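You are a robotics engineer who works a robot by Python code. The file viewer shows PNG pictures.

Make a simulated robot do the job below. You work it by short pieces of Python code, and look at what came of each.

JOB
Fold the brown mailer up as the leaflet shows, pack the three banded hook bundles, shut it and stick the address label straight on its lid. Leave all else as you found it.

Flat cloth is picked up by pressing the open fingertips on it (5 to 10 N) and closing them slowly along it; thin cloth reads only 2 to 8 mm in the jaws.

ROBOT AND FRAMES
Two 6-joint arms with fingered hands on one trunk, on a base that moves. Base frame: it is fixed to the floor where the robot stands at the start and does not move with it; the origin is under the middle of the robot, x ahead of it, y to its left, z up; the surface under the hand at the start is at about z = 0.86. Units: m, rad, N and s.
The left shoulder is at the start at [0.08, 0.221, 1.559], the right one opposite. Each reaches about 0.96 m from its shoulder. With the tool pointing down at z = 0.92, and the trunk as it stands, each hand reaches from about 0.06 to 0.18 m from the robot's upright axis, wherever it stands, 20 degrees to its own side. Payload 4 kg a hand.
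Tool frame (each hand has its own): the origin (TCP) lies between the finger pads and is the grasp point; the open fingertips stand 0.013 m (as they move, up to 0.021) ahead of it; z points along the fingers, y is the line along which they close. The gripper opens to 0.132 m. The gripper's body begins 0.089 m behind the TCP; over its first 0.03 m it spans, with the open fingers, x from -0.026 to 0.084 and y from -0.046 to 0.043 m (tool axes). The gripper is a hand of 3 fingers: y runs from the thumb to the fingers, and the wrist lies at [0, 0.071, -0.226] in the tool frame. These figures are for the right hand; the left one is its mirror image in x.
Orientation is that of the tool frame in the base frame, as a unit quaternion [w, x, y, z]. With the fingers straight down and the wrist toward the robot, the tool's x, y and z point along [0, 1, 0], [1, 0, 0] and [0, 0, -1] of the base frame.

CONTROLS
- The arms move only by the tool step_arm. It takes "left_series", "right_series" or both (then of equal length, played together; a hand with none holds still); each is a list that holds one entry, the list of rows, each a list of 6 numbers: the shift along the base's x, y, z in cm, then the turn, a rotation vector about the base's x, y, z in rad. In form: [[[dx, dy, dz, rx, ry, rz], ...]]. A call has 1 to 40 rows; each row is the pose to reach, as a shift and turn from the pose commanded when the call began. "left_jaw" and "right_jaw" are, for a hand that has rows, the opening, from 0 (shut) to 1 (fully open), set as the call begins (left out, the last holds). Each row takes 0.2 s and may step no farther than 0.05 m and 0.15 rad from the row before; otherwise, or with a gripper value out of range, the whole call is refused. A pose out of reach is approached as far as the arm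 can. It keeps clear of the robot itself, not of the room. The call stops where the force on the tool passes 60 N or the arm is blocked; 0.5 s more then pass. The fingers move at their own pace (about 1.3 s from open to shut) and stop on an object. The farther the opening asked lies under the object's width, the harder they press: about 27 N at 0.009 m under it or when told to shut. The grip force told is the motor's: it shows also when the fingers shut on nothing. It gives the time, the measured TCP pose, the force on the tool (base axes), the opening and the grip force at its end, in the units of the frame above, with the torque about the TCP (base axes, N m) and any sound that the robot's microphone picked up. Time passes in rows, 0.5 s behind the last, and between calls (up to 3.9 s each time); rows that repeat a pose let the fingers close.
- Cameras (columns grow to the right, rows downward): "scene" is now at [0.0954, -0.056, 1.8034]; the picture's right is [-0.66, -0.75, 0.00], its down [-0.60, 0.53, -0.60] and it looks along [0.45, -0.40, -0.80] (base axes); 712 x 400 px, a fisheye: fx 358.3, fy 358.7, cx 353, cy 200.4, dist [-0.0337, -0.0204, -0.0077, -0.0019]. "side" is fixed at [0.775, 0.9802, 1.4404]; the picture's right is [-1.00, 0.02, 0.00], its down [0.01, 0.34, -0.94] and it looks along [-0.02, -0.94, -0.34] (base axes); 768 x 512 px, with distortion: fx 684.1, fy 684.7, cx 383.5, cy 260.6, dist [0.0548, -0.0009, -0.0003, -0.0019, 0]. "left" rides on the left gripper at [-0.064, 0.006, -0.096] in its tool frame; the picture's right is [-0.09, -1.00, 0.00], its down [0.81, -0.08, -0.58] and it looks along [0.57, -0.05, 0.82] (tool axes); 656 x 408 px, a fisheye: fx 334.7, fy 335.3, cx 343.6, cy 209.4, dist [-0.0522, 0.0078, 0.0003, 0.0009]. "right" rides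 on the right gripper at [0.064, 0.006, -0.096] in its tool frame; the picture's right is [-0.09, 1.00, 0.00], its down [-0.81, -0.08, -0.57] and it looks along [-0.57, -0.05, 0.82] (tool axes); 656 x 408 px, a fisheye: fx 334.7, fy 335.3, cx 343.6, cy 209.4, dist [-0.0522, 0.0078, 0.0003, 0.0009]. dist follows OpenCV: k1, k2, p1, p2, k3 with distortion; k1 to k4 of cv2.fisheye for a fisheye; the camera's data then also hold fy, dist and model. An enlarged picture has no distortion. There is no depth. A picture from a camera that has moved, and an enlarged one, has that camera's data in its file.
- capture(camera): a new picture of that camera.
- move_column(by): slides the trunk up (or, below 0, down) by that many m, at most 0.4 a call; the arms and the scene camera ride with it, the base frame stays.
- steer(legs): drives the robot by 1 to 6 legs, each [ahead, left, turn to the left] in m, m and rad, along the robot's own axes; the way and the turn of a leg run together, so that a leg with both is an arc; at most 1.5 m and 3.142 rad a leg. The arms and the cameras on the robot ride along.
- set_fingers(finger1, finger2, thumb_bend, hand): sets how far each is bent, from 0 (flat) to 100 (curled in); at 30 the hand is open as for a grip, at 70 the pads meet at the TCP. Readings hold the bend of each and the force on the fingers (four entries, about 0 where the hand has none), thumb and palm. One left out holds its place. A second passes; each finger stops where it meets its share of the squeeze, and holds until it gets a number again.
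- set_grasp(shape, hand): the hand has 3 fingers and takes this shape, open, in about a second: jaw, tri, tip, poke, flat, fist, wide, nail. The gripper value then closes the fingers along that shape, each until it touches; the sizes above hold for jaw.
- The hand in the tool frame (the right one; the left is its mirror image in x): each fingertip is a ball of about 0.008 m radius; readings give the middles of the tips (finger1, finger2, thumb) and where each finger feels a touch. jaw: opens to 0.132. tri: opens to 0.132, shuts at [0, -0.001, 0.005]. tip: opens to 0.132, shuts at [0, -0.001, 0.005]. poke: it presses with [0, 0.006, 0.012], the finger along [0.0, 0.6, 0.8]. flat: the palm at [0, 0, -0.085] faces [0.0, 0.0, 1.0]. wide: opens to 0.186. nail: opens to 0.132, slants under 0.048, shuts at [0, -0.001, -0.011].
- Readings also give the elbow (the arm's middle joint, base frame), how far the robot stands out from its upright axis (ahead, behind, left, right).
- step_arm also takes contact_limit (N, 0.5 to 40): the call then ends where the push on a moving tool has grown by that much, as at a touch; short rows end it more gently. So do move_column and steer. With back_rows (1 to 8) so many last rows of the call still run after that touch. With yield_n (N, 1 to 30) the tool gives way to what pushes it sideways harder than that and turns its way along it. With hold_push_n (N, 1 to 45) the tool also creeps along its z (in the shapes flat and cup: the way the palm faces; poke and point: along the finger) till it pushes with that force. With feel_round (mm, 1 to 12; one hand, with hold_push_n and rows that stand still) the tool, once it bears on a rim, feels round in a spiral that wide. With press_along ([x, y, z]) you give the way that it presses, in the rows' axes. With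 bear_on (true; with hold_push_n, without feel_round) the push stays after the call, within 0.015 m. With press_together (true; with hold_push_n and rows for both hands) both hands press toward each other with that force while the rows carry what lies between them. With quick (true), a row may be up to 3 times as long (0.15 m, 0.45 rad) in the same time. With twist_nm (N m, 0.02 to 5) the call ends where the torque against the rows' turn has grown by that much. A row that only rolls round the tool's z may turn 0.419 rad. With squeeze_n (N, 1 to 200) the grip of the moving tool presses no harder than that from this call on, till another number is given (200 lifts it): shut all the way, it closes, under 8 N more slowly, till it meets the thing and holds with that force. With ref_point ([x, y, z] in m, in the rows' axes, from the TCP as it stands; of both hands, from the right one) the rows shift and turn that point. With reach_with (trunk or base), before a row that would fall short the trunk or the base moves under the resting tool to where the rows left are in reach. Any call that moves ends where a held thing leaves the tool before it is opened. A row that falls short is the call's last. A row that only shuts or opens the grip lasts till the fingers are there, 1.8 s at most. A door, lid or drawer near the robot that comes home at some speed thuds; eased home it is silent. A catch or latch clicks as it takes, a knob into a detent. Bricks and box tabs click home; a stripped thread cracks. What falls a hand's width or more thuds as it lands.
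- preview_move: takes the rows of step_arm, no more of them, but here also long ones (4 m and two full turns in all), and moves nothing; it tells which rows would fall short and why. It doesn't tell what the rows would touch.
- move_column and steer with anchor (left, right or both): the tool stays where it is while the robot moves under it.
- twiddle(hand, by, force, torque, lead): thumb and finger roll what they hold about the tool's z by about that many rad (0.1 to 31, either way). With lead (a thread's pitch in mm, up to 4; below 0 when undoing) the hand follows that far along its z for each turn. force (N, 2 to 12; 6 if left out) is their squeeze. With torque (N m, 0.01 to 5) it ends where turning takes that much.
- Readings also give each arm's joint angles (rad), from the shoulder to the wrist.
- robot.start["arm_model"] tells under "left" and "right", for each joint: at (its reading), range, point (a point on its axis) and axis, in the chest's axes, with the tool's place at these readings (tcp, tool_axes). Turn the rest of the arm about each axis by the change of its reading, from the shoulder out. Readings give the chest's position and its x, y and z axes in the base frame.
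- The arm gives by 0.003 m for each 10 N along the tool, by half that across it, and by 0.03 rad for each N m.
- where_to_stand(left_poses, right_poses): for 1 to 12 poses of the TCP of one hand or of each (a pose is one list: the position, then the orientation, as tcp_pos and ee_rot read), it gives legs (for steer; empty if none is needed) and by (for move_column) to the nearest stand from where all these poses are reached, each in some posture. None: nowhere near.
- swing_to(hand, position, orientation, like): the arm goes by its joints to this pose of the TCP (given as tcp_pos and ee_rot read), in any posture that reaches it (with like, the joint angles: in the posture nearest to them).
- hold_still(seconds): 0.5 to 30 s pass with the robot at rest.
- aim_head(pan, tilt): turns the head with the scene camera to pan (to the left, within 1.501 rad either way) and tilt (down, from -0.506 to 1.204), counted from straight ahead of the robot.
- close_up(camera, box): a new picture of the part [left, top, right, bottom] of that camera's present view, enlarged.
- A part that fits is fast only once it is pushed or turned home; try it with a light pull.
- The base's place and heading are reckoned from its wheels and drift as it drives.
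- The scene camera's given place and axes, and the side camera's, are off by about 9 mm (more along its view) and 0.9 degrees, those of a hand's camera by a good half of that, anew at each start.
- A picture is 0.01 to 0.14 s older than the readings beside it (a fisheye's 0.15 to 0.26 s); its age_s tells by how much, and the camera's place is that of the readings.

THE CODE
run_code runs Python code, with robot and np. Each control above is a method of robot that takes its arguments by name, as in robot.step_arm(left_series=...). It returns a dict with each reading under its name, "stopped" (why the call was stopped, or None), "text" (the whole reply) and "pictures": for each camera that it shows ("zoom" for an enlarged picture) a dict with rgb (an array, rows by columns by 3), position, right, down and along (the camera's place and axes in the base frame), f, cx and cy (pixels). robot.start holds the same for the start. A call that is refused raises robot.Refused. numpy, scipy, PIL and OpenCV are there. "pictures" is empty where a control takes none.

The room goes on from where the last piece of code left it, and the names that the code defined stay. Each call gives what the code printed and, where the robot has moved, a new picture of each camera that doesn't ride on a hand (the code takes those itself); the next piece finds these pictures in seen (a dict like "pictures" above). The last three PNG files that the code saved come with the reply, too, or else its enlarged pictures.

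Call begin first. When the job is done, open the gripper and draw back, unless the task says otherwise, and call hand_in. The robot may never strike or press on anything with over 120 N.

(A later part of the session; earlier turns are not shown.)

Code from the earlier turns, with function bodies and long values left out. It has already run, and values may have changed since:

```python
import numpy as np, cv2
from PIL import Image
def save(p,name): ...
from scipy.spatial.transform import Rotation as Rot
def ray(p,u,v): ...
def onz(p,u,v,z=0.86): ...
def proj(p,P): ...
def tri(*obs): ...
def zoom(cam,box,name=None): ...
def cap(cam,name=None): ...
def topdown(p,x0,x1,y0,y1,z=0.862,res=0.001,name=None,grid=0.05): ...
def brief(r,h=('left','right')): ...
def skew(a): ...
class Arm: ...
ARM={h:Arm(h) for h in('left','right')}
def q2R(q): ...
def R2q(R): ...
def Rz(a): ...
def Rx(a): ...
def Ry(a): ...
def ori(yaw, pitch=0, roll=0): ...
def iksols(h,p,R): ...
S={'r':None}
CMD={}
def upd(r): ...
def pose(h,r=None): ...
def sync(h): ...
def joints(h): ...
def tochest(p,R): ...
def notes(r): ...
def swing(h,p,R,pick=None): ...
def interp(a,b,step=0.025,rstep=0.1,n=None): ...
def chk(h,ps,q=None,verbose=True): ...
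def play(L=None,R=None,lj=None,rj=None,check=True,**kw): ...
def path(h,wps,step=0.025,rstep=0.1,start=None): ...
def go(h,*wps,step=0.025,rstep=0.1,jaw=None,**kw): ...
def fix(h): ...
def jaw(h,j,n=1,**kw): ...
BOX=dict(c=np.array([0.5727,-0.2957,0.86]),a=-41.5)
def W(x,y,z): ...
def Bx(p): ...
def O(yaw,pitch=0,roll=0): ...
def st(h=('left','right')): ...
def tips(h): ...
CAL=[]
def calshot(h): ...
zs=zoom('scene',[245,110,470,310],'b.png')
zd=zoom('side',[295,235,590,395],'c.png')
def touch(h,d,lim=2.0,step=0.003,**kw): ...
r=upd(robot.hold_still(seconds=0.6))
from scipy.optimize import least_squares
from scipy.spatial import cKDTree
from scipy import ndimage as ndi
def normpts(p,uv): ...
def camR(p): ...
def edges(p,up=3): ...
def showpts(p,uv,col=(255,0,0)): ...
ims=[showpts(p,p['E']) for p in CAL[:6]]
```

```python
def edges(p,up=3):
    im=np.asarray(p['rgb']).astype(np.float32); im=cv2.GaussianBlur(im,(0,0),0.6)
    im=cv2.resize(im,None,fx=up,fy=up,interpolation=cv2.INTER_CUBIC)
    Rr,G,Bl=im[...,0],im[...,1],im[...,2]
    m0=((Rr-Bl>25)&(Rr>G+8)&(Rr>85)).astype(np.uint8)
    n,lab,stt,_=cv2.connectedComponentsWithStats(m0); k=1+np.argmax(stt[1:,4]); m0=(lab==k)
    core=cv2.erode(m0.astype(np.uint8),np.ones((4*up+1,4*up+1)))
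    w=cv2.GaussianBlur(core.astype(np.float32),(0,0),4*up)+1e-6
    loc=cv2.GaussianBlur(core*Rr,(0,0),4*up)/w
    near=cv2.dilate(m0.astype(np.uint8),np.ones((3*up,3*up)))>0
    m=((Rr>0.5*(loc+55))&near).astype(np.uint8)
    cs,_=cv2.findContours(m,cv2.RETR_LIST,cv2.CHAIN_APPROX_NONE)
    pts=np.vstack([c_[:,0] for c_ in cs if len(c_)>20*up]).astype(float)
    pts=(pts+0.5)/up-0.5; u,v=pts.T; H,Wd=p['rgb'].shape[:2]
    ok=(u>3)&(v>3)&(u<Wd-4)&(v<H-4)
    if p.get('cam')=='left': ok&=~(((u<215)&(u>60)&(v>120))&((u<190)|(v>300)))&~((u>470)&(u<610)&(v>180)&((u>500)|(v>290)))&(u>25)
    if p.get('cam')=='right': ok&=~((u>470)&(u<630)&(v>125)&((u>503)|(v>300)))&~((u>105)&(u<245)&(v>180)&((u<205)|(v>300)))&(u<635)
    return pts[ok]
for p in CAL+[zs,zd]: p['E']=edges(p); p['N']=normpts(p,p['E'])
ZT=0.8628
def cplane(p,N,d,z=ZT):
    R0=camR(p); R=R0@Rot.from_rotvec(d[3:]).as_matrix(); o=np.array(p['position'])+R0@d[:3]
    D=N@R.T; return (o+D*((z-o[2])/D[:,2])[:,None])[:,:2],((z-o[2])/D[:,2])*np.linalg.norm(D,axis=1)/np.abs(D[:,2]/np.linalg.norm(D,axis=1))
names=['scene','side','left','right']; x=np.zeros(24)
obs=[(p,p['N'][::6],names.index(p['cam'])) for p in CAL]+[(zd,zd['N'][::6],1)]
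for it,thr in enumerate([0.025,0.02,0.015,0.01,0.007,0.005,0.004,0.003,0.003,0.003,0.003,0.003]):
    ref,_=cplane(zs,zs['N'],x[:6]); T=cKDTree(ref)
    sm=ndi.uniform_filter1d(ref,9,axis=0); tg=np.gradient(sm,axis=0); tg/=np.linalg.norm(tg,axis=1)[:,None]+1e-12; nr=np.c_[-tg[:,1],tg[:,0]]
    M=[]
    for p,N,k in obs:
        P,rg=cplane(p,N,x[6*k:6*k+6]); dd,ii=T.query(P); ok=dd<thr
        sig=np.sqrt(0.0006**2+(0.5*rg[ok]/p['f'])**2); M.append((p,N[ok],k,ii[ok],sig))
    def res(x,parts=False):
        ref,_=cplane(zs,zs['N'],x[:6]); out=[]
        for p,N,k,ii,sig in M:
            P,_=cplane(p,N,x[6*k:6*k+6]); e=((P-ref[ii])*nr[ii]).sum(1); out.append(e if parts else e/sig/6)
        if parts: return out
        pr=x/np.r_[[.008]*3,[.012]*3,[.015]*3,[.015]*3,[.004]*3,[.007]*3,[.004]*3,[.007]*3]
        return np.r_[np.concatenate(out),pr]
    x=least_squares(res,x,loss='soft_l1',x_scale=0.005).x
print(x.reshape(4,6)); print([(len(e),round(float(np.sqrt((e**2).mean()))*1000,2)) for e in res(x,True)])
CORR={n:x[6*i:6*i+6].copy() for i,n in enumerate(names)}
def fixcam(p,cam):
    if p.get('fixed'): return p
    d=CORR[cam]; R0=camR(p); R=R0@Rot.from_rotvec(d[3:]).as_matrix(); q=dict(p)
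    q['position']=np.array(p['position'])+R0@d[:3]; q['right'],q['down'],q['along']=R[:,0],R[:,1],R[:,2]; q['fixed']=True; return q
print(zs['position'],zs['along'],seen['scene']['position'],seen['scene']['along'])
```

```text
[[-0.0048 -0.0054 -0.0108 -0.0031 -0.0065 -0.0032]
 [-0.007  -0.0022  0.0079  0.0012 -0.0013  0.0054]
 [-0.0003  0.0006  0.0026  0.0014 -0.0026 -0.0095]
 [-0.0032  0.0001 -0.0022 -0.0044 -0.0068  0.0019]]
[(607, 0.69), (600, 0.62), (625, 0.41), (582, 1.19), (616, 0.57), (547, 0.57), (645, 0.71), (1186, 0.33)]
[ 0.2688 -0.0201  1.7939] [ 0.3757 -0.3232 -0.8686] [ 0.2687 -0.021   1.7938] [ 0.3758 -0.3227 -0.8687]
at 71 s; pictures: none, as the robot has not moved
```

```python
def zoom(cam,box,name=None):
    p=fixcam(robot.close_up(camera=cam,box=[int(b) for b in box])['pictures']['zoom'],cam)
    if name: save(p,name)
    return p
def cap(cam,name=None):
    p=fixcam(robot.capture(camera=cam)['pictures'][cam],cam)
    if name: save(p,name)
    return p
zsf=fixcam(zs,'scene')
sl=np.array([onz(zsf,*uv,ZT) for uv in [(219.5,393),(212.5,470),(490,398),(494,475)]]); print(sl)
dv=(sl[0]+sl[1]-sl[2]-sl[3])/2; ang=np.degrees(np.arctan2(dv[1],dv[0]))-90
BOX['c']=np.r_[sl.mean(0)[:2],0.8598]; BOX['a']=ang; print(BOX,[Bx(s) for s in sl])
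def bview(p,x0,x1,y0,y1,z=0.003,res=0.0005,name=None,grid=0.05):
    xs=np.arange(x1,x0,-res); ys=np.arange(y1,y0,-res)
    X,Y=np.meshgrid(xs,ys,indexing='ij')
    P=np.stack([X.ravel(),Y.ravel(),np.full(X.size,z)],1)@Rz(BOX['a']).T+BOX['c']
    uv=proj(p,P).reshape(X.shape+(2,)).astype(np.float32)
    im=cv2.remap(np.asarray(p['rgb']).astype(np.uint8),uv[...,0],uv[...,1],cv2.INTER_CUBIC)
    if grid:
        for x in np.arange(np.ceil(x0/grid)*grid,x1,grid):
            r=int(round((x1-x)/res)); cv2.line(im,(0,r),(8,r),(255,255,0),1); cv2.putText(im,'%.2f'%x,(10,r+4),0,0.35,(255,255,0),1)
        for y in np.arange(np.ceil(y0/grid)*grid,y1,grid):
            c=int(round((y1-y)/res)); cv2.line(im,(c,0),(c,8),(255,255,0),1); cv2.putText(im,'%.2f'%y,(c-14,20),0,0.35,(255,255,0),1)
    if name: Image.fromarray(im).save(name)
    return im
im=bview(zsf,-0.17,0.38,-0.32,0.32,name='a.png')
g=cv2.GaussianBlur(im[...,0].astype(float),(0,0),1.0)
from scipy.signal import find_peaks
pr=g[:,480:800].mean(1); pk,_=find_peaks(-pr,prominence=4); print('x creases',0.38-pk*0.0005); d=np.gradient(g[:,690:800].mean(1)); print('x edges',0.38-np.argmax(d)*0.0005,0.38-np.argmin(d)*0.0005)
for nm,(a_,b_) in dict(base=(730,790),front=(950,1020),back=(500,580),lid=(220,330)).items():
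    pr=g[a_:b_].mean(0); pk,_=find_peaks(-pr,prominence=2.5); d=np.gradient(pr); print(nm,0.32-pk*0.0005,'edges',0.32-np.argmax(d)*0.0005,0.32-np.argmin(d)*0.0005)
```

```text
[[ 0.6986 -0.2164  0.8628]
 [ 0.6378 -0.162   0.8628]
 [ 0.5202 -0.417   0.8628]
 [ 0.4596 -0.3631  0.8628]]
{'c': array([ 0.5791, -0.2896,  0.8598]), 'a': np.float64(-41.598314971938684)} [array([0.0408, 0.1341, 0.003 ]), array([-0.0408,  0.1345,  0.003 ]), array([ 0.0405, -0.1344,  0.003 ]), array([-0.0405, -0.1342,  0.003 ])]
x creases [ 0.366   0.3     0.2085  0.1515  0.076  -0.077  -0.153 ]
x edges 0.3705 -0.15149999999999997
base [ 0.3135  0.31    0.306   0.298   0.2875  0.2225  0.217   0.1605  0.141   0.0855 -0.07   -0.14   -0.1915 -0.215  -0.222  -0.2925 -0.297 ] edges 0.2965 -0.29550000000000004
front [ 0.315   0.305   0.302   0.2505  0.212   0.138  -0.0365 -0.1375 -0.2    -0.211 ] edges 0.21050000000000002 -0.20949999999999996
back [ 0.3095  0.3065  0.212   0.138  -0.086  -0.137  -0.185  -0.2115 -0.297 ] edges 0.21050000000000002 -0.20949999999999996
lid [ 0.272   0.1975  0.165   0.129  -0.0535 -0.1295 -0.197 ] edges 0.196 -0.19549999999999995
at 71 s; pictures: a.png
```

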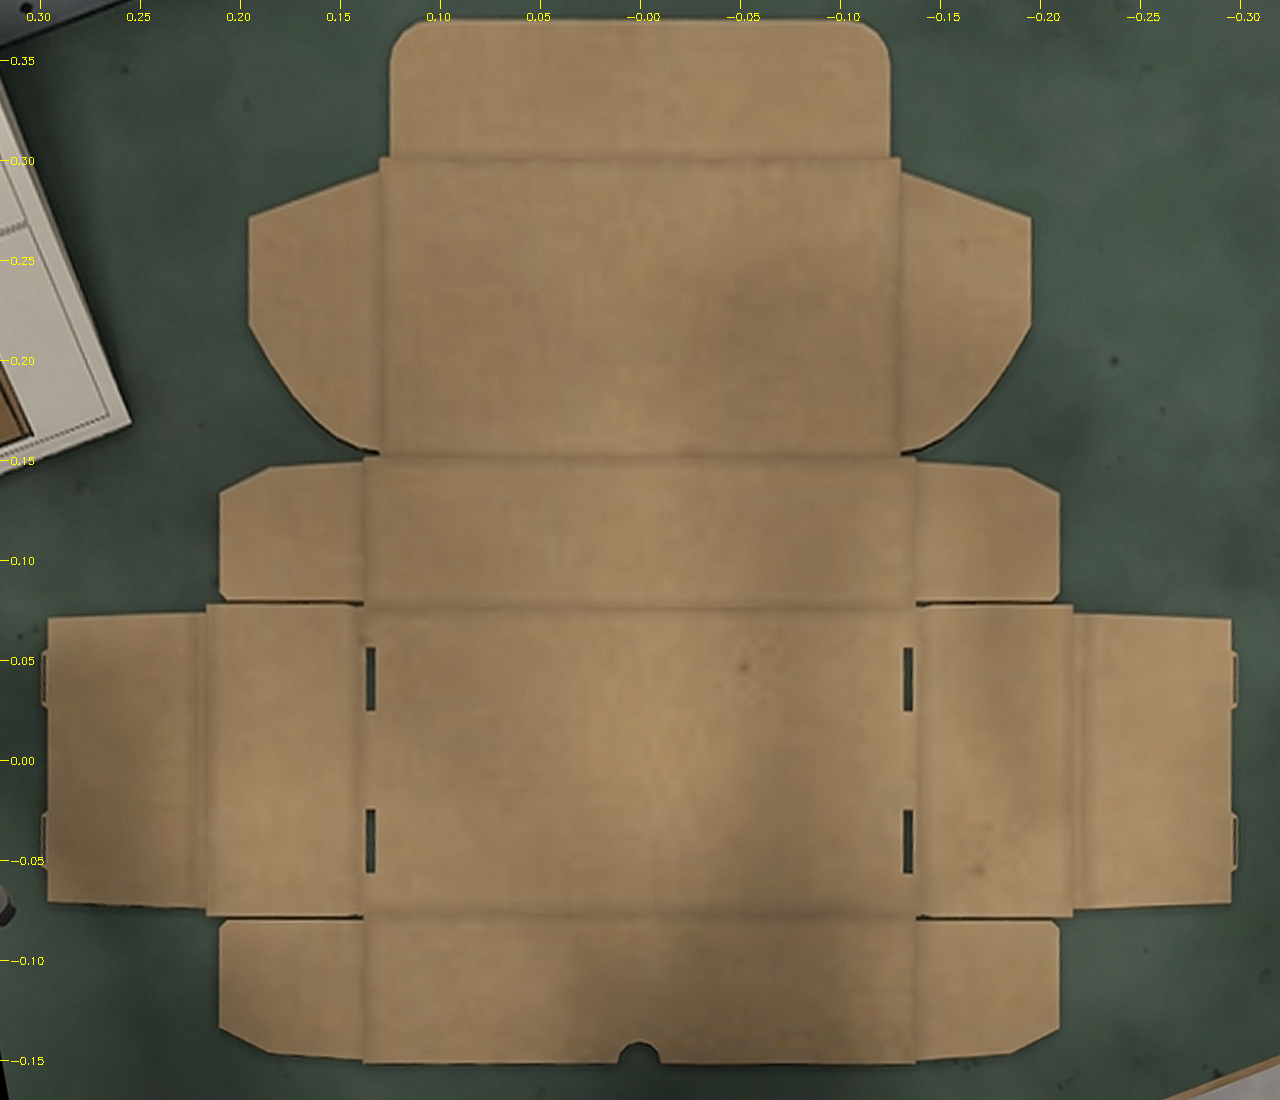

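```python
def hT(pt,ax,a):
    R=Rot.from_rotvec(np.array(ax,float)*np.radians(a)).as_matrix(); T=np.eye(4); T[:3,:3]=R; pt=np.array(pt,float); T[:3,3]=pt-R@pt; return T
HZ=0.0015
PAN={}
def addp(n,par,pt,ax,poly): PAN[n]=(par,(pt[0],pt[1],HZ),ax,np.array([[a,b,HZ] for a,b in poly]))
addp('base',None,(0,0),(0,0,1),[(-.0765,-.1405),(.0765,-.1405),(.0765,.1405),(-.0765,.1405)])
addp('F','base',(-.0765,0),(0,1,0),[(-.0765,-.138),(-.1515,-.138),(-.1515,.138),(-.0765,.138)])
addp('B','base',(.0765,0),(0,-1,0),[(.0765,-.138),(.1515,-.138),(.1515,.138),(.0765,.138)])
addp('lid','B',(.1515,0),(0,-1,0),[(.1515,-.130),(.301,-.130),(.301,.130),(.1515,.130)])
addp('tuck','lid',(.3005,0),(0,-1,0),[(.301,-.125),(.352,-.125),(.365,-.120),(.3705,-.107),(.3705,.107),(.365,.120),(.352,.125),(.301,.125)])
for s,n in((1,'L'),(-1,'R')):
    addp('eF'+n,'F',(0,s*.1377),(s,0,0),[(-.080,s*.138),(-.080,s*.207),(-.084,s*.210),(-.133,s*.210),(-.146,s*.185),(-.149,s*.138)])
    addp('eB'+n,'B',(0,s*.1377),(s,0,0),[(.080,s*.138),(.080,s*.207),(.084,s*.210),(.133,s*.210),(.146,s*.185),(.149,s*.138)])
    addp('o'+n,'base',(0,s*.1405),(s,0,0),[(-.078,s*.1405),(-.078,s*.216),(.078,s*.216),(.078,s*.1405)])
    addp('s'+n,'o'+n,(0,s*.216),(s,0,0),[(-.074,s*.216),(-.074,s*.2222),(.074,s*.2222),(.074,s*.216)])
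    addp('i'+n,'s'+n,(0,s*.2222),(s,0,0),[(-.074,s*.2222),(-.071,s*.296),(.071,s*.296),(.074,s*.2222)])
    addp('d'+n,'lid',(0,s*.1293),(s,0,0),[(.154,s*.130),(.157,s*.145),(.166,s*.160),(.185,s*.177),(.218,s*.196),(.272,s*.196),(.295,s*.130)])
ANG={n:0. for n in PAN}
def pT(n,A=None):
    A=A or ANG; par,pt,ax,_=PAN[n]; T=hT(pt,ax,A[n]); return T if par is None else pT(par,A)@T
def ppt(n,x,y,dz=0,A=None): return (pT(n,A)@np.array([x,y,HZ+dz,1]))[:3]
def ppoly(n,A=None): T=pT(n,A); return PAN[n][3]@T[:3,:3].T+T[:3,3]
def Wp(P): return np.array(P)@Rz(BOX['a']).T+BOX['c']
def overlay(p,A=None,name=None,only=None,extra=None):
    im=np.asarray(p['rgb']).astype(np.uint8).copy()
    for n in (only or PAN):
        P=ppoly(n,A); P=np.vstack([np.linspace(P[i],P[(i+1)%len(P)],8) for i in range(len(P))])
        Pw=Wp(P)
        if ((Pw-p['position'])@p['along']).min()<0.01: continue
        uv=proj(p,Pw); cv2.polylines(im,[np.round(uv*16).astype(np.int32)],True,(0,255,255),1,cv2.LINE_AA,4)
    if extra is not None:
        for u,v in proj(p,Wp(extra)): cv2.circle(im,(int(u),int(v)),3,(255,0,0),1)
    if name: Image.fromarray(im).save(name)
    return im
def zoomat(cam,P,half,name=None):
    ref=fixcam(robot.capture(camera=cam)['pictures'][cam],cam); Pw=W(*P)
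    u,v=proj(ref,Pw)[0]; s=half*ref['f']/np.linalg.norm(Pw-ref['position']); H,Wd=ref['rgb'].shape[:2]
    sv=s*(2/3 if cam=='side' else 1)
    return zoom(cam,[max(0,u-s),max(0,v-sv),min(Wd,u+s),min(H,v+sv)],name)
overlay(fixcam(zd,'side'),name='a.png')
def best(h,P,R):
    so=[q for q in iksols(h,*tochest(W(*P),R)) if q[4]<0.3]
    return max(so,key=ARM[h].margin) if so else None
for y in(-0.05,-0.1):
  for yaw in(160,170,180):
    for P in [(-0.13,y,0.0),(-0.05,y,0.06)]:
        q=best('right',P,O(yaw,-8)); print(y,yaw,P,q, q is not None and round(ARM['right'].margin(q),2))
```

```text
-0.05 160 (-0.13, -0.05, 0.0) [-0.7744 -0.18    1.5361 -0.8533 -1.1079 -1.7007] 0.9
-0.05 160 (-0.05, -0.05, 0.06) [-0.6146 -0.0567  1.5943 -0.7542 -1.1193 -1.969 ] 0.89
-0.05 170 (-0.13, -0.05, 0.0) [-0.7432 -0.2192  1.5706 -0.819  -0.9552 -1.8533] 0.93
-0.05 170 (-0.05, -0.05, 0.06) [-0.5822 -0.0929  1.6316 -0.6708 -0.9844 -2.1497] 0.85
-0.05 180 (-0.13, -0.05, 0.0) [-0.6994 -0.2524  1.5987 -0.7442 -0.8009 -2.0448] 0.9
-0.05 180 (-0.05, -0.05, 0.06) [-0.541  -0.1218  1.6602 -0.543  -0.8606 -2.3717] 0.63
-0.1 160 (-0.13, -0.1, 0.0) [-0.6402 -0.2649  1.6088 -0.8386 -1.0018 -1.7899] 0.89
-0.1 160 (-0.05, -0.1, 0.06) [-0.4919 -0.1284  1.6666 -0.709  -1.0378 -2.0729] 0.9
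-0.1 170 (-0.13, -0.1, 0.0) [-0.5971 -0.2999  1.6365 -0.7813 -0.8427 -1.9664] 0.85
-0.1 170 (-0.05, -0.1, 0.06) [-0.452  -0.1603  1.6971 -0.5999 -0.9055 -2.2779] 0.72
-0.1 180 (-0.13, -0.1, 0.0) [-0.5404 -0.3277  1.6575 -0.6642 -0.6879 -2.2033] 0.8
-0.1 180 (-0.05, -0.1, 0.06) [-0.4033 -0.1837  1.7186 -0.4372 -0.7924 -2.5346] 0.47
at 71 s; pictures: a.png
```

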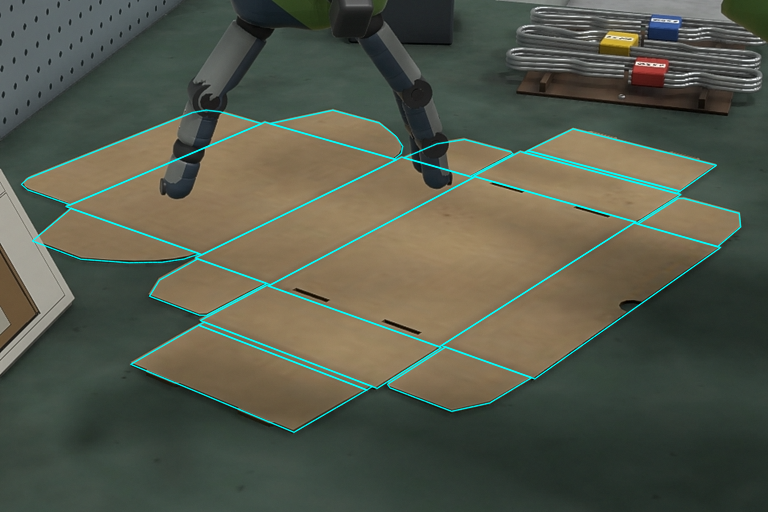

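```python
def hold(h,n=8,rows=4):
    ps=[CMD[h]]*rows
    return play(L=ps,check=False,hold_push_n=n,bear_on=True) if h=='left' else play(R=ps,check=False,hold_push_n=n,bear_on=True)
def shape(h,s):
    r=upd(robot.set_grasp(shape=s,hand=h)); notes(r); return r
go('left',(W(0.03,0.09,0.04),O(-170))); fix('left'); touch('left',[0,0,-0.03]); hold('left'); st('left')
shape('right','nail')
go('right',(W(-0.15,-0.15,0.12),O(160,-5)),(W(-0.14,-0.06,0.03),O(180,-8)),jaw=0.31); fix('right')
st('right'); print(tips('right'))
touch('right',[0,0,-0.035]); st(); print(tips('right'))
p=zoomat('side',(-0.15,-0.06,0.01),0.06,'a.png'); cap('right','b.png'); cap('left','c.png');
```

```text
> stopped in row 10 (left hand): the force on the tool changed by as much as was asked; the commanded pose now lies on the row's line, as far along as the tool got
STOP stopped in row 10 (left hand): the force on the tool changed by as much as was asked; the commanded pose now lies on the row's line, as far along as the tool got
  > left_mean force: [-1.9, 1.53, 7.09]
  > left_still pressing with: 8
  > right_mean force: [-0.07, 0.03, 0.19]
left B [0.031  0.0888 0.0145] cmd-meas [0. 0. 0.] F_B [-3.2  0.1  9.2] op 0.0 g 27.0 ff [0.1, 0.1, 0.0, 0.0, 0.0, 0.0]
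  > left_still pressing with: 8
  > left_still pressing with: 8
  > left_still pressing with: 8
right B [-0.1393 -0.0624  0.0323] cmd-meas [-0.0007  0.0024 -0.0023] F_B [-0.3 -0.1 -0.8] op 0.04 g 0.0 ff [0.0, 0.0, 0.0, 0.1, 0.0, 0.0]
[[-0.1682 -0.0743  0.0397]
 [-0.1688 -0.0504  0.0404]
 [-0.1118 -0.0616  0.0481]]
  > left_still pressing with: 8
  > right_touch: [[0.0117, 0.0293, -0.0031], [-0.0126, 0.0296, -0.003], -]
  > stopped in row 12 (right hand): the force on the tool changed by as much as was asked; the commanded pose now lies on the row's line, as far along as the tool got
STOP stopped in row 12 (right hand): the force on the tool changed by as much as was asked; the commanded pose now lies on the row's line, as far along as the tool got
left B [0.0312 0.0888 0.0145] cmd-meas [-0.0002 -0.0001  0.    ] F_B [-3.  -1.7  9.2] op 0.0 g 26.5 ff [0.1, 0.1, 0.0, 0.1, 0.0, 0.1]
right B [-0.1406 -0.0629  0.    ] cmd-meas [0. 0. 0.] F_B [-0.3 -0.4  1.8] op 0.0401 g 0.1 ff [0.5, 0.6, 0.0, 0.1, 0.0, 0.0]
[[-0.1696 -0.0748  0.0075]
 [-0.1702 -0.0509  0.0081]
 [-0.1131 -0.0621  0.0157]]
at 89 s; pictures: scene, side, a.png, b.png, c.png
```

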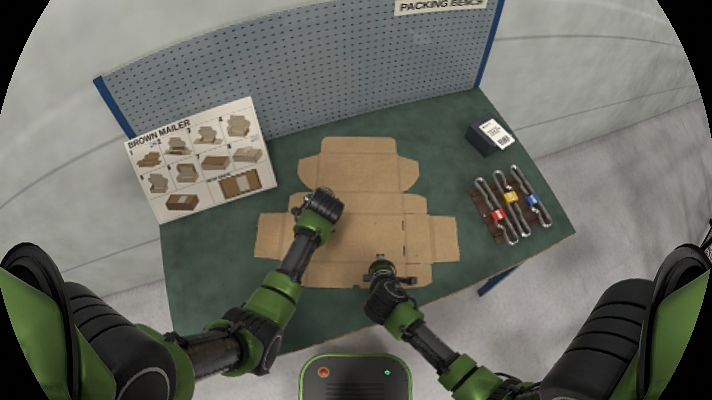

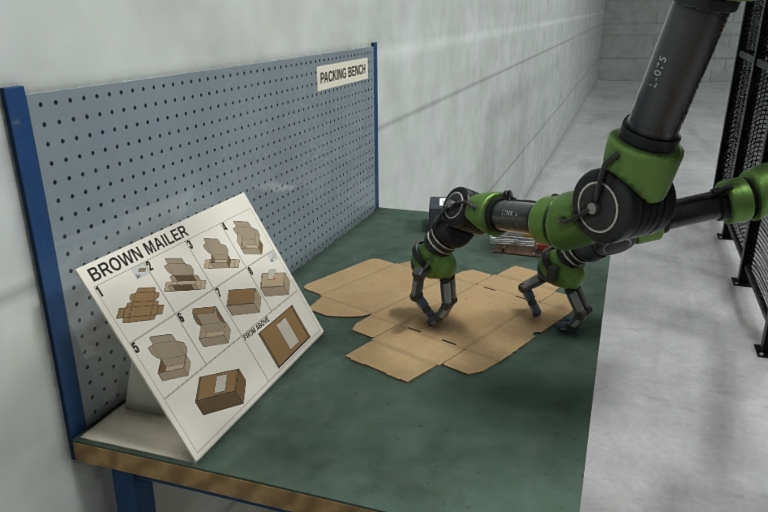

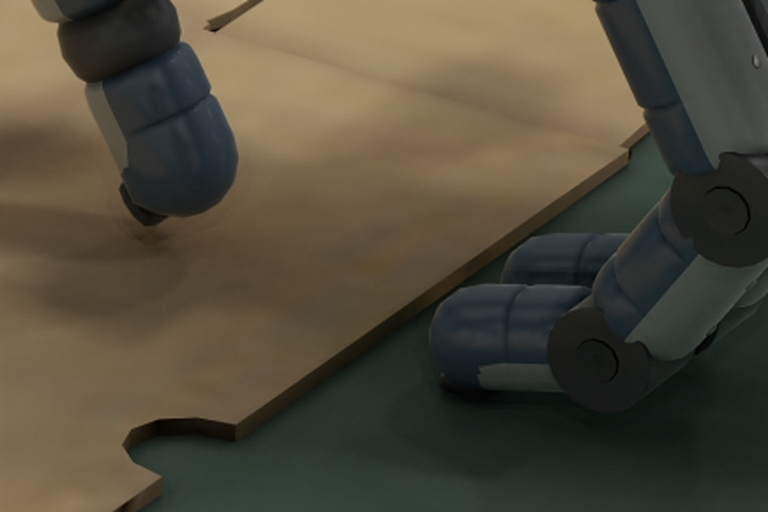

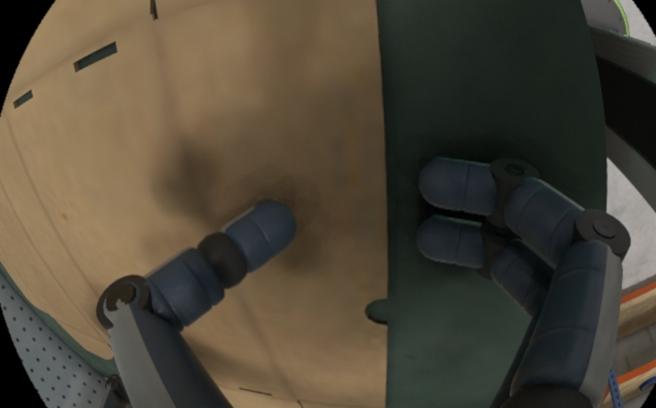

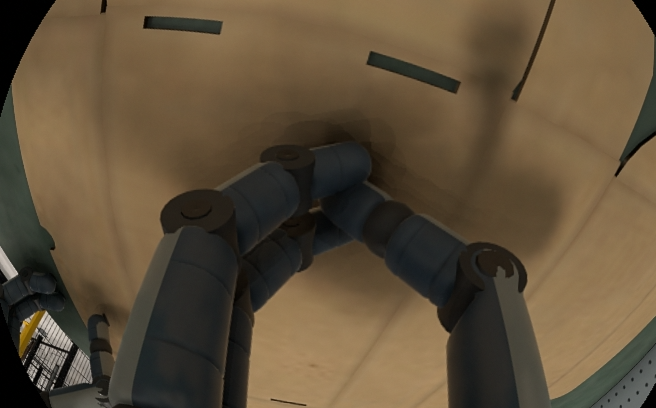

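```python
_notes=notes
def notes(r):
    keys=('time:','_tcp_pos','_ee_rot','_force:','_ft_torque','_opening','_shape','_bend','finger forces','_fingertips','_joint angles','_elbow','trunk travel','robot x, y','stands out','chest ','head pan','joints allow','still pressing','the force on the tool changed by','mean force')
    for l in r['text'].split('\n'):
        if not any(k in l for k in keys): print('  >',l)
def rel(h,d,step=0.002,**kw):
    p,R=CMD[h]; return go(h,(p+Rz(BOX['a'])@np.array(d,float),R),step=step,**kw)
rel('right',[0.008,0,-0.0005]); st('right')
ims=[]
for k in range(4):
    r=rel('right',[0.003,0,0],step=0.0015); st('right'); print(tips('right')[:2])
    if abs((Rz(BOX['a']).T@np.array(r['right_force']))[0])>7: break
p=zoomat('side',(-0.15,-0.06,0.01),0.06,'a.png'); cap('right','b.png');
```

```text
> right_touch: [[0.0111, 0.03, -0.0036], [-0.0119, 0.0285, -0.0041], -]
right B [-0.1313 -0.0612  0.0006] cmd-meas [-0.0013 -0.0017 -0.0011] F_B [-1.4 -0.2  2.8] op 0.0403 g 0.0 ff [1.6, 1.0, 0.0, 0.0, 0.0, 0.0]
  > right_touch: [[0.0112, 0.0292, -0.0033], [-0.0121, 0.0288, -0.003], -]
right B [-0.1301 -0.0619  0.0008] cmd-meas [ 0.0005 -0.0011 -0.0013] F_B [-1.   0.6  0.7] op 0.0402 g 0.1 ff [0.4, 0.7, 0.1, 0.0, 0.0, 0.0]
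[[-0.1597 -0.0744  0.0077]
 [-0.1596 -0.0499  0.0089]]
  > right_touch: [[0.0122, 0.0258, -0.0051], [-0.012, 0.0266, -0.0052], -]
right B [-0.128  -0.0616  0.0016] cmd-meas [ 0.0014 -0.0013 -0.0021] F_B [-2.2  1.1  3.8] op 0.0406 g 0.0 ff [2.4, 2.1, 0.0, 0.1, 0.0, 0.0]
[[-0.1585 -0.0736  0.0087]
 [-0.1586 -0.05    0.008 ]]
  > right_touch: [[0.0119, 0.0241, -0.0052], [-0.012, 0.0256, -0.0053], -]
right B [-0.1251 -0.0615  0.0016] cmd-meas [ 0.0015 -0.0015 -0.0021] F_B [-3.5 -1.5  3.8] op 0.0402 g 0.1 ff [2.9, 2.3, 0.1, 0.0, 0.1, 0.0]
[[-0.1551 -0.073   0.0078]
 [-0.1547 -0.0501  0.0077]]
  > right_touch: [[0.0115, 0.0239, -0.0051], [-0.0113, 0.0238, -0.0047], -]
right B [-0.1209 -0.0629  0.002 ] cmd-meas [ 0.0002 -0.     -0.0025] F_B [-4.5 -0.7  5.6] op 0.0405 g 0.1 ff [3.9, 2.5, 0.1, 0.0, 0.0, 0.0]
[[-0.1496 -0.0754  0.0093]
 [-0.1517 -0.0519  0.0087]]
at 97 s; pictures: scene, side, a.png, b.png
```

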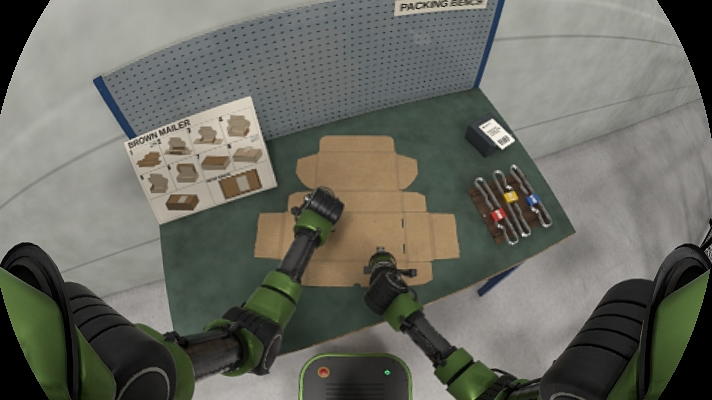

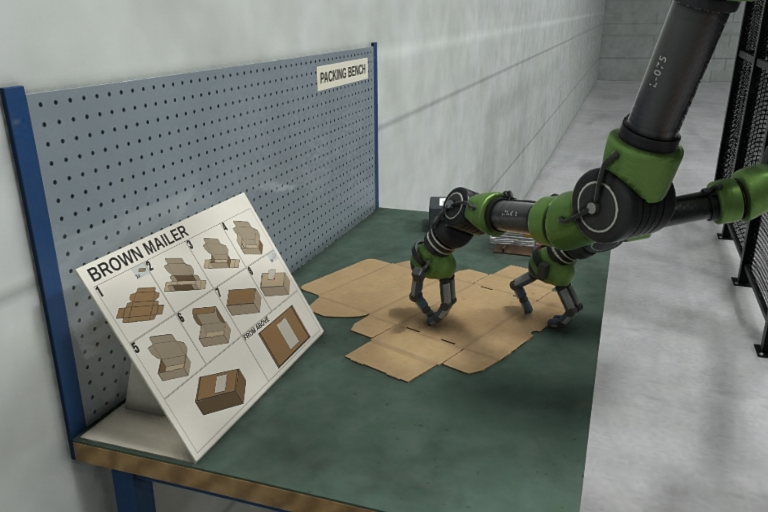

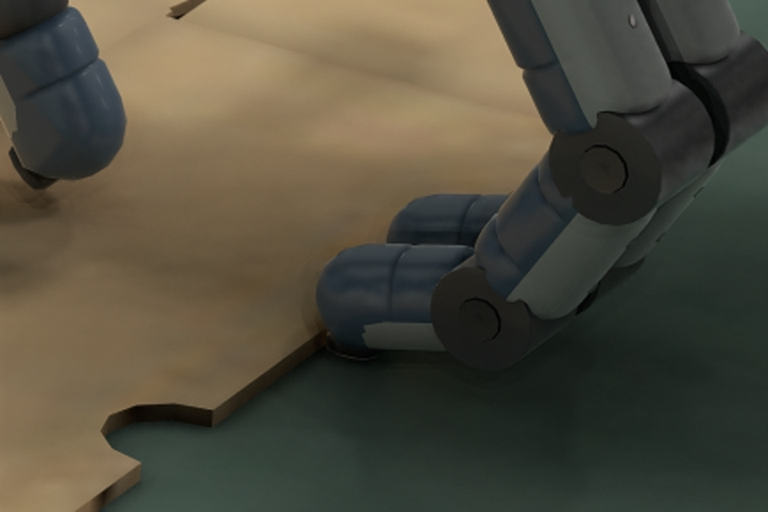

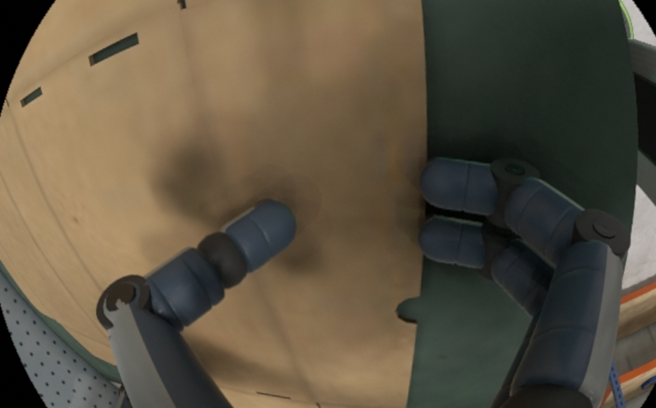

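```python
rel('right',[-0.012,0,0.004],step=0.006); rel('right',[0,0,0.04],step=0.02)
sync('left'); rel('left',[0,0,0.04],step=0.02)
REFO=np.array([Bx(np.r_[q,ZT])[:2] for q in cplane(zs,zs['N'],CORR['scene'])[0]])
_sm=ndi.uniform_filter1d(REFO,9,axis=0); _t=np.gradient(_sm,axis=0); _t/=np.linalg.norm(_t,axis=1)[:,None]+1e-12; REFN=np.c_[-_t[:,1],_t[:,0]]
def inpan(n,P,m=0.004):
    poly=(PAN[n][3][:,:2]*1000).astype(np.float32); return np.array([cv2.pointPolygonTest(poly,(float(a*1000),float(b*1000)),True)>-m*1000 for a,b in P])
REFP={n:inpan(n,REFO) for n in PAN}
def fitflat(p,flat=None,apply=True,thrs=(0.03,0.02,0.012,0.008,0.005,0.003,0.002,0.002)):
    flat=flat or list(PAN); sel=np.any([REFP[n] for n in flat],0); Rf,Nf=REFO[sel],REFN[sel]
    E=edges(p); P=cplane(p,normpts(p,E),np.zeros(6))[0]; T=cKDTree(P)
    c=BOX['c'][:2].copy(); a=np.radians(BOX['a'])
    for thr in thrs:
        for _ in range(3):
            R=np.array([[np.cos(a),-np.sin(a)],[np.sin(a),np.cos(a)]]); Q=Rf@R.T; Nn=Nf@R.T
            d,i=T.query(Q+c); ok=d<thr; e=((P[i]-Q-c)*Nn).sum(1)[ok]
            J=np.c_[Nn,-Nn[:,0]*Q[:,1]+Nn[:,1]*Q[:,0]][ok]; s=np.linalg.lstsq(J,e,rcond=None)[0]; c+=s[:2]; a+=s[2]
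    print('fit: shift',Bx(np.r_[c,0.86])[:2],'turn %.2f'%(np.degrees(a)-BOX['a']),'inliers %.2f rms %.4f'%(ok.mean(),e.std()))
    if apply: BOX['c'][:2]=c; BOX['a']=float(np.degrees(a))
def top(name='a.png',P=(0.08,0,0),half=0.33):
    p=zoomat('scene',P,half); return p
p=top(); fitflat(p); overlay(p,name='a.png'); print(BOX)
```

```text
fit: shift [0.0046 0.0005] turn 1.00 inliers 0.63 rms 0.0002
{'c': array([ 0.5829, -0.2923,  0.8598]), 'a': -40.602852926853025}
at 101 s; pictures: scene, side, a.png
```

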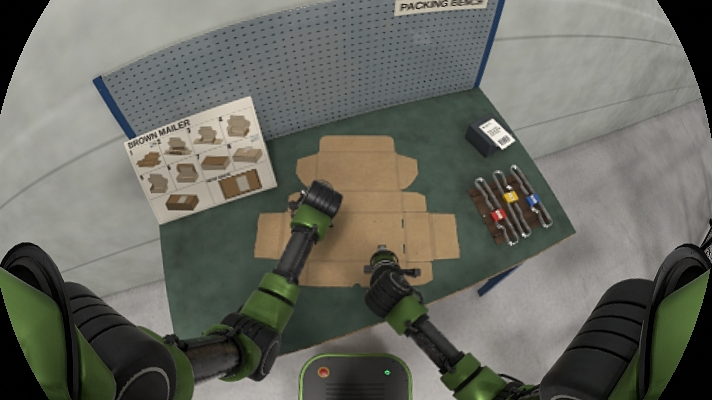

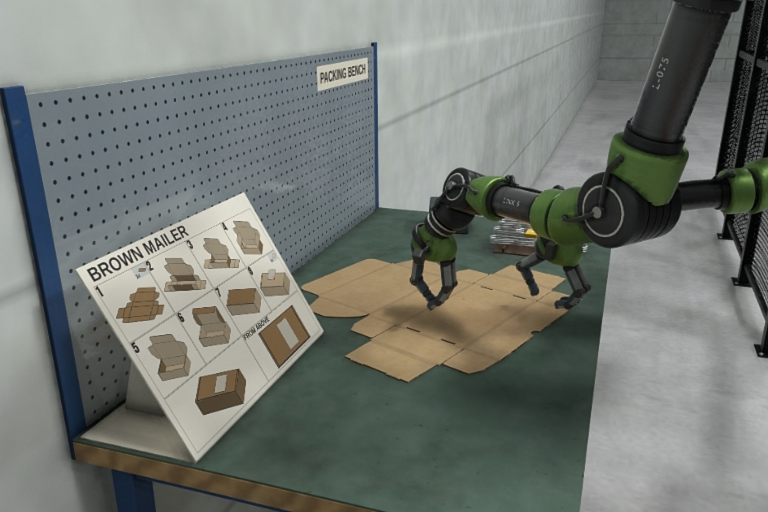

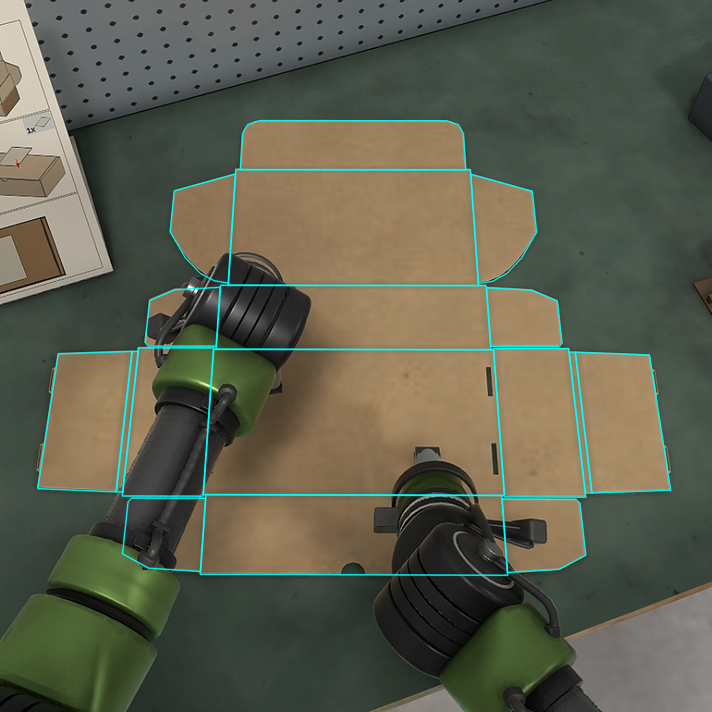

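```python
go('left',(W(0.045,0.03,0.04),O(-105)),jaw=0.8); fix('left'); print(tips('left')); touch('left',[0,0,-0.03]); hold('left',16); st('left'); print(tips('left'))
go('right',(W(-0.138,-0.035,0.015),O(180,-10))); fix('right'); touch('right',[0,0,-0.02]); rel('right',[0,0,0.0003]); st('right'); print(tips('right'))
for k in range(8):
    r=rel('right',[0.006 if k==0 else 0.002,0,0],step=0.002); st('right'); print(tips('right')[0])
    if abs((Rz(BOX['a']).T@np.array(r['right_force']))[0])>4: break
st('left')
p=zoomat('side',(-0.15,-0.035,0.01),0.06,'a.png')
```

```text
[[ 0.0191 -0.0257  0.0349]
 [ 0.0429 -0.0315  0.0352]
 [ 0.0625  0.09    0.0363]]
STOP stopped in row 10 (left hand): the force on the tool changed by as much as was asked; the commanded pose now lies on the row's line, as far along as the tool got
  > left_touch: [[-0.0106, 0.0649, 0.0118], [0.0119, 0.0646, 0.013], [-0.0004, -0.0687, 0.0122]]
left B [0.0455 0.0284 0.0154] cmd-meas [0. 0. 0.] F_B [-3.9  2.1 15.8] op 0.1051 g 0.0 ff [7.8, 4.4, 0.1, 0.1, 4.5, 0.1]
[[ 0.0177 -0.0278  0.0098]
 [ 0.0411 -0.0334  0.0107]
 [ 0.0615  0.0893  0.0116]]
  > left_touch: [[-0.0103, 0.065, 0.0131], [0.0127, 0.0661, 0.0129], [0.0008, -0.0678, 0.0118]]
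  > left_touch: [[-0.0113, 0.0658, 0.0144], [0.0126, 0.0649, 0.0139], [0.0, -0.0682, 0.0119]]
  > left_touch: [[-0.0115, 0.0646, 0.0123], [0.0118, 0.0652, 0.0127], [0.0001, -0.0683, 0.0116]]
STOP stopped in row 7 (right hand): the force on the tool changed by as much as was asked; the commanded pose now lies on the row's line, as far along as the tool got
  > left_touch: [[-0.0118, 0.065, 0.0127], [0.0118, 0.0648, 0.0133], [0.0015, -0.0676, 0.0118]]
right B [-0.1372 -0.0372  0.0028] cmd-meas [ 0.0011 -0.     -0.0003] F_B [ 0.7 -0.1  0.2] op 0.0403 g 0.1 ff [0.2, 0.2, 0.0, 0.1, 0.1, 0.0]
[[-0.1663 -0.0495  0.0088]
 [-0.1673 -0.0245  0.0085]
 [-0.1103 -0.0368  0.0196]]
  > left_touch: [[-0.0116, 0.065, 0.0127], [0.0128, 0.0659, 0.0135], [0.0006, -0.0675, 0.0123]]
right B [-0.1322 -0.037   0.0031] cmd-meas [ 0.0021 -0.0002 -0.0006] F_B [-0.6  0.3  0. ] op 0.0405 g 0.0 ff [0.2, 0.2, 0.0, 0.0, 0.0, 0.0]
[-0.1629 -0.0483  0.0092]
  > left_touch: [[-0.0109, 0.0652, 0.0127], [0.0118, 0.0667, 0.0134], [0.0011, -0.0672, 0.0118]]
right B [-0.1287 -0.037   0.0038] cmd-meas [ 0.0006 -0.0003 -0.0013] F_B [-1.2 -0.3 -0.1] op 0.0405 g 0.0 ff [0.1, 0.1, 0.0, 0.1, 0.0, 0.0]
[-0.1594 -0.0482  0.0099]
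  > left_touch: [[-0.0106, 0.0646, 0.0127], [0.0121, 0.0649, 0.0125], [0.0004, -0.0659, 0.0111]]
  > right_touch: [[0.012, 0.0281, -0.0041], [-0.0112, 0.0264, -0.0036], -]
right B [-0.1275 -0.0376  0.0015] cmd-meas [0.0014 0.0004 0.001 ] F_B [-1.4  0.2  1.6] op 0.0404 g 0.1 ff [0.5, 0.4, 0.0, 0.1, 0.1, 0.0]
[-0.1582 -0.0489  0.0076]
  > left_touch: [[-0.011, 0.0647, 0.013], [0.012, 0.0646, 0.0124], [0.0002, -0.0665, 0.0125]]
  > right_touch: [[0.0119, 0.0243, -0.0046], [-0.0118, 0.024, -0.0056], -]
right B [-0.1264 -0.0387  0.0033] cmd-meas [ 0.0023  0.0015 -0.0008] F_B [-3.5  1.8  1.2] op 0.0405 g 0.2 ff [1.2, 1.9, 0.0, 0.0, 0.1, 0.0]
[-0.1571 -0.0499  0.0094]
  > left_touch: [[-0.011, 0.0651, 0.0138], [0.0117, 0.0642, 0.0139], [-0.0002, -0.066, 0.0135]]
  > right_touch: [[0.0118, 0.0241, -0.0045], [-0.0118, 0.025, -0.0047], -]
right B [-0.126  -0.0384  0.0028] cmd-meas [ 0.0039  0.0012 -0.0003] F_B [-5.1  1.   2.6] op 0.0412 g 0.2 ff [2.4, 3.1, 0.0, 0.0, 0.1, 0.0]
[-0.1567 -0.0497  0.0089]
left B [0.0445 0.0283 0.0158] cmd-meas [ 0.0009  0.0001 -0.0004] F_B [-2.4  0.7 16.3] op 0.1052 g 0.4 ff [5.5, 5.2, 0.0, 0.0, 5.6, 0.1]
at 118 s; pictures: scene, side, a.png
```

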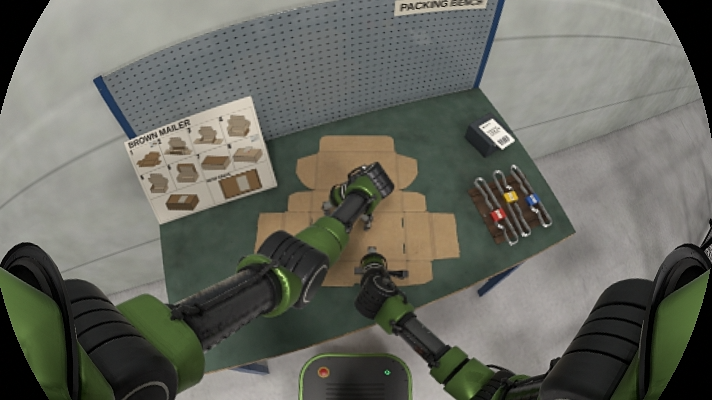

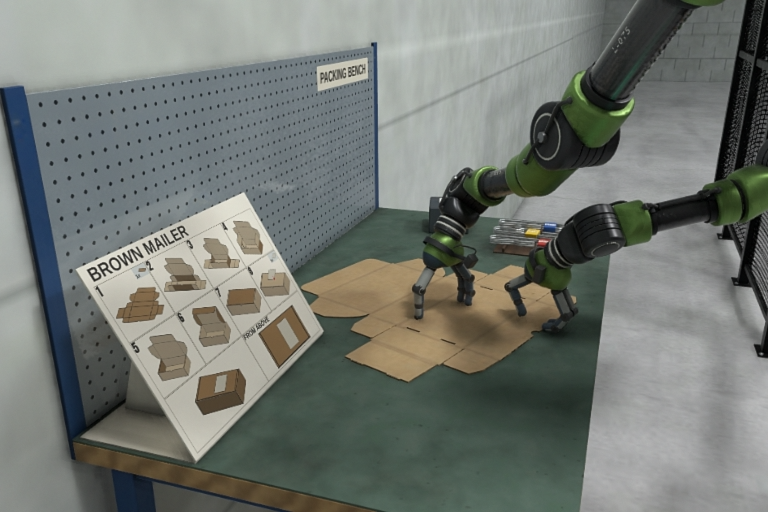

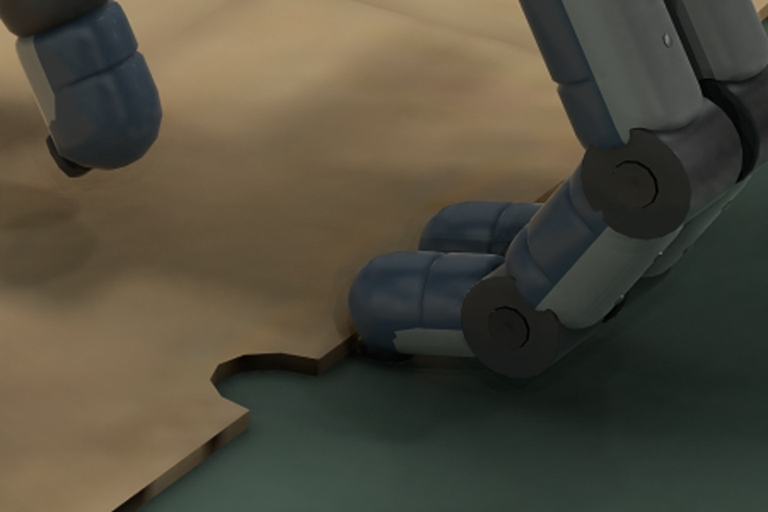

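```python
QUIET=['left_touch']
def notes(r):
    keys=('time:','_tcp_pos','_ee_rot','_force:','_ft_torque','_opening','_shape','_bend','finger forces','_fingertips','_joint angles','_elbow','trunk travel','robot x, y','stands out','chest ','head pan','joints allow','still pressing','the force on the tool changed by','mean force')+tuple(QUIET)
    for l in r['text'].split('\n'):
        if not any(k in l for k in keys): print('  >',l)
p0,R0=CMD['right']; Rb=Rz(BOX['a'])
ps=[(p0+Rb@np.array([0.075-np.sqrt(0.075**2-z*z)+0.0005,0,z]),R0) for z in (0.003,0.007,0.011,0.015)]
play(R=ps); st(); print(tips('right'))
p=zoomat('side',(-0.15,-0.035,0.01),0.06,'a.png')
```

```text
left B [0.0478 0.0286 0.0168] cmd-meas [-0.0024 -0.0002 -0.0014] F_B [-1.8  0.1 17.2] op 0.1045 g 0.0 ff [5.4, 5.2, 0.0, 0.0, 6.0, 0.0]
right B [-0.1214 -0.0373  0.0178] cmd-meas [ 0.0013  0.0001 -0.0003] F_B [0.1 0.2 0.1] op 0.0392 g 0.2 ff [0.0, 0.0, 0.0, 0.0, 0.0, 0.1]
[[-0.1509 -0.0488  0.0236]
 [-0.1508 -0.0247  0.0235]
 [-0.0945 -0.0368  0.0346]]
at 120 s; pictures: scene, side, a.png
```

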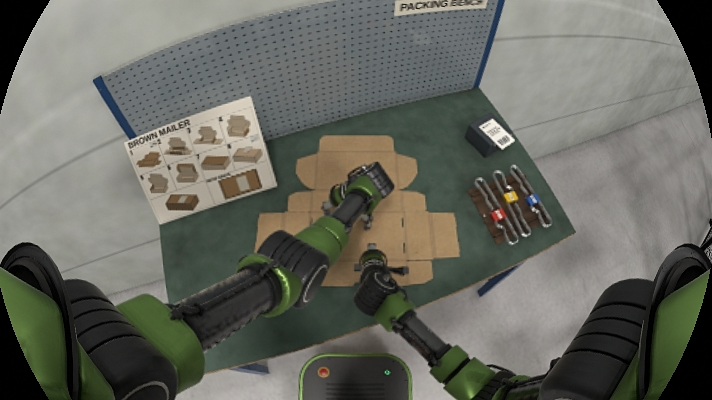

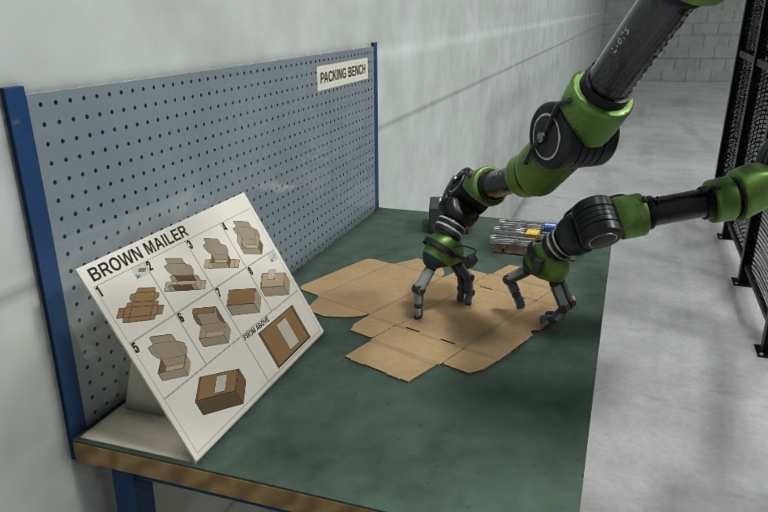

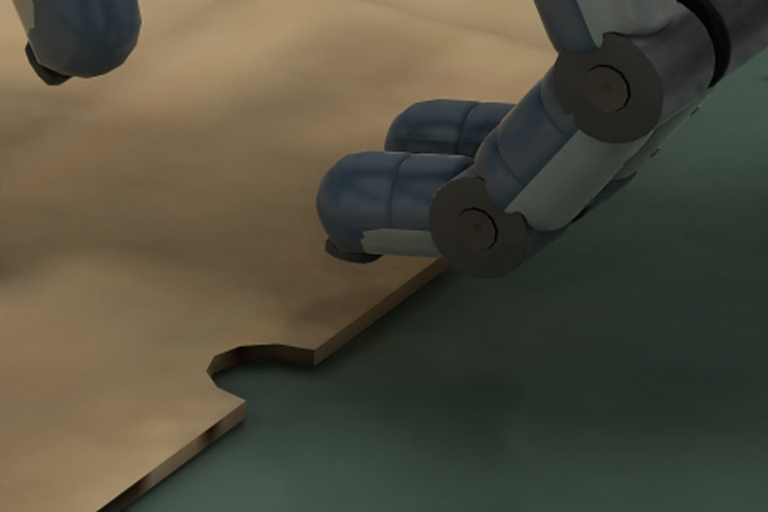

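```python
def FB(h): return Rz(BOX['a']).T@np.array(S['r'][h+'_force'])
go('right',(W(-0.138,-0.035,0.016),O(180,-12))); fix('right'); touch('right',[0,0,-0.02]); rel('right',[0,0,-0.0008]); st('right'); print(tips('right'))
for k in range(8):
    r=rel('right',[0.006 if k==0 else 0.002,0,0],step=0.002); st('right'); print(tips('right')[0])
    if abs(FB('right')[0])>6: break
st('left')
p=zoomat('side',(-0.15,-0.035,0.01),0.06,'a.png')
```

```text
> right_touch: [[0.0125, 0.0306, -0.0036], -, -]
STOP stopped in row 6 (right hand): the force on the tool changed by as much as was asked; the commanded pose now lies on the row's line, as far along as the tool got
  > right_touch: [[0.0117, 0.03, -0.0033], -, -]
right B [-0.136  -0.0337  0.0037] cmd-meas [ 0.0001  0.0001 -0.001 ] F_B [ 0.2  0.4 -0.2] op 0.0406 g 0.1 ff [0.5, 0.0, 0.0, 0.0, 0.0, 0.0]
[[-0.1663 -0.0461  0.0082]
 [-0.1669 -0.0219  0.0089]
 [-0.1097 -0.0332  0.0215]]
right B [-0.1312 -0.0342  0.0035] cmd-meas [ 0.0013  0.0006 -0.0008] F_B [-0.5  0.4 -0.4] op 0.0402 g 0.0 ff [0.1, 0.0, 0.0, 0.0, 0.0, 0.0]
[-0.1605 -0.0465  0.0071]
right B [-0.1297 -0.0348  0.0037] cmd-meas [ 0.0018  0.0011 -0.001 ] F_B [ 0.4  0.2 -0.2] op 0.0402 g 0.1 ff [0.1, 0.0, 0.0, 0.0, 0.0, 0.0]
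[-0.159  -0.047   0.0073]
  > right_touch: [[0.0113, 0.0299, -0.0035], -, -]
right B [-0.1288 -0.033   0.0043] cmd-meas [ 0.0029 -0.0007 -0.0016] F_B [-0.2  0.4  0.4] op 0.0402 g 0.0 ff [0.5, 0.0, 0.0, 0.0, 0.1, 0.1]
[-0.1582 -0.0452  0.0079]
  > right_touch: [-, [-0.0122, 0.0236, -0.0052], -]
right B [-0.1272 -0.0345  0.0037] cmd-meas [ 0.0033  0.0009 -0.001 ] F_B [-1.1  0.   0.8] op 0.0402 g 0.0 ff [0.2, 0.6, 0.1, 0.0, 0.1, 0.0]
[-0.1573 -0.0459  0.0087]
  > right_touch: [[0.0095, 0.0239, -0.0042], [-0.0125, 0.0253, -0.0045], -]
right B [-0.1261 -0.0348  0.0041] cmd-meas [ 0.0042  0.0012 -0.0014] F_B [-3.  -0.6  2.8] op 0.0411 g 0.0 ff [1.8, 1.4, 0.0, 0.0, 0.1, 0.1]
[-0.1573 -0.0468  0.009 ]
  > right_touch: [[0.0095, 0.0253, -0.0035], [-0.0117, 0.0251, -0.0035], -]
right B [-0.1228 -0.0341  0.0038] cmd-meas [ 0.0029  0.0005 -0.0011] F_B [-4.8  1.   1.4] op 0.0413 g 0.0 ff [2.8, 2.0, 0.1, 0.0, 0.0, 0.0]
[-0.1549 -0.0463  0.007 ]
  > right_touch: [[0.0103, 0.0262, -0.0031], [-0.0131, 0.0256, -0.003], -]
right B [-0.1226 -0.0342  0.0042] cmd-meas [ 0.0047  0.0006 -0.0015] F_B [-7.6  0.1  1.9] op 0.0421 g 0.0 ff [3.7, 4.5, 0.0, 0.1, 0.0, 0.1]
[-0.1546 -0.0457  0.0079]
left B [0.0484 0.0284 0.0167] cmd-meas [-0.0029  0.     -0.0013] F_B [ 0.3  1.7 15.9] op 0.1045 g 0.7 ff [6.2, 4.6, 0.1, 0.1, 5.8, 0.0]
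at 128 s; pictures: scene, side, a.png
```

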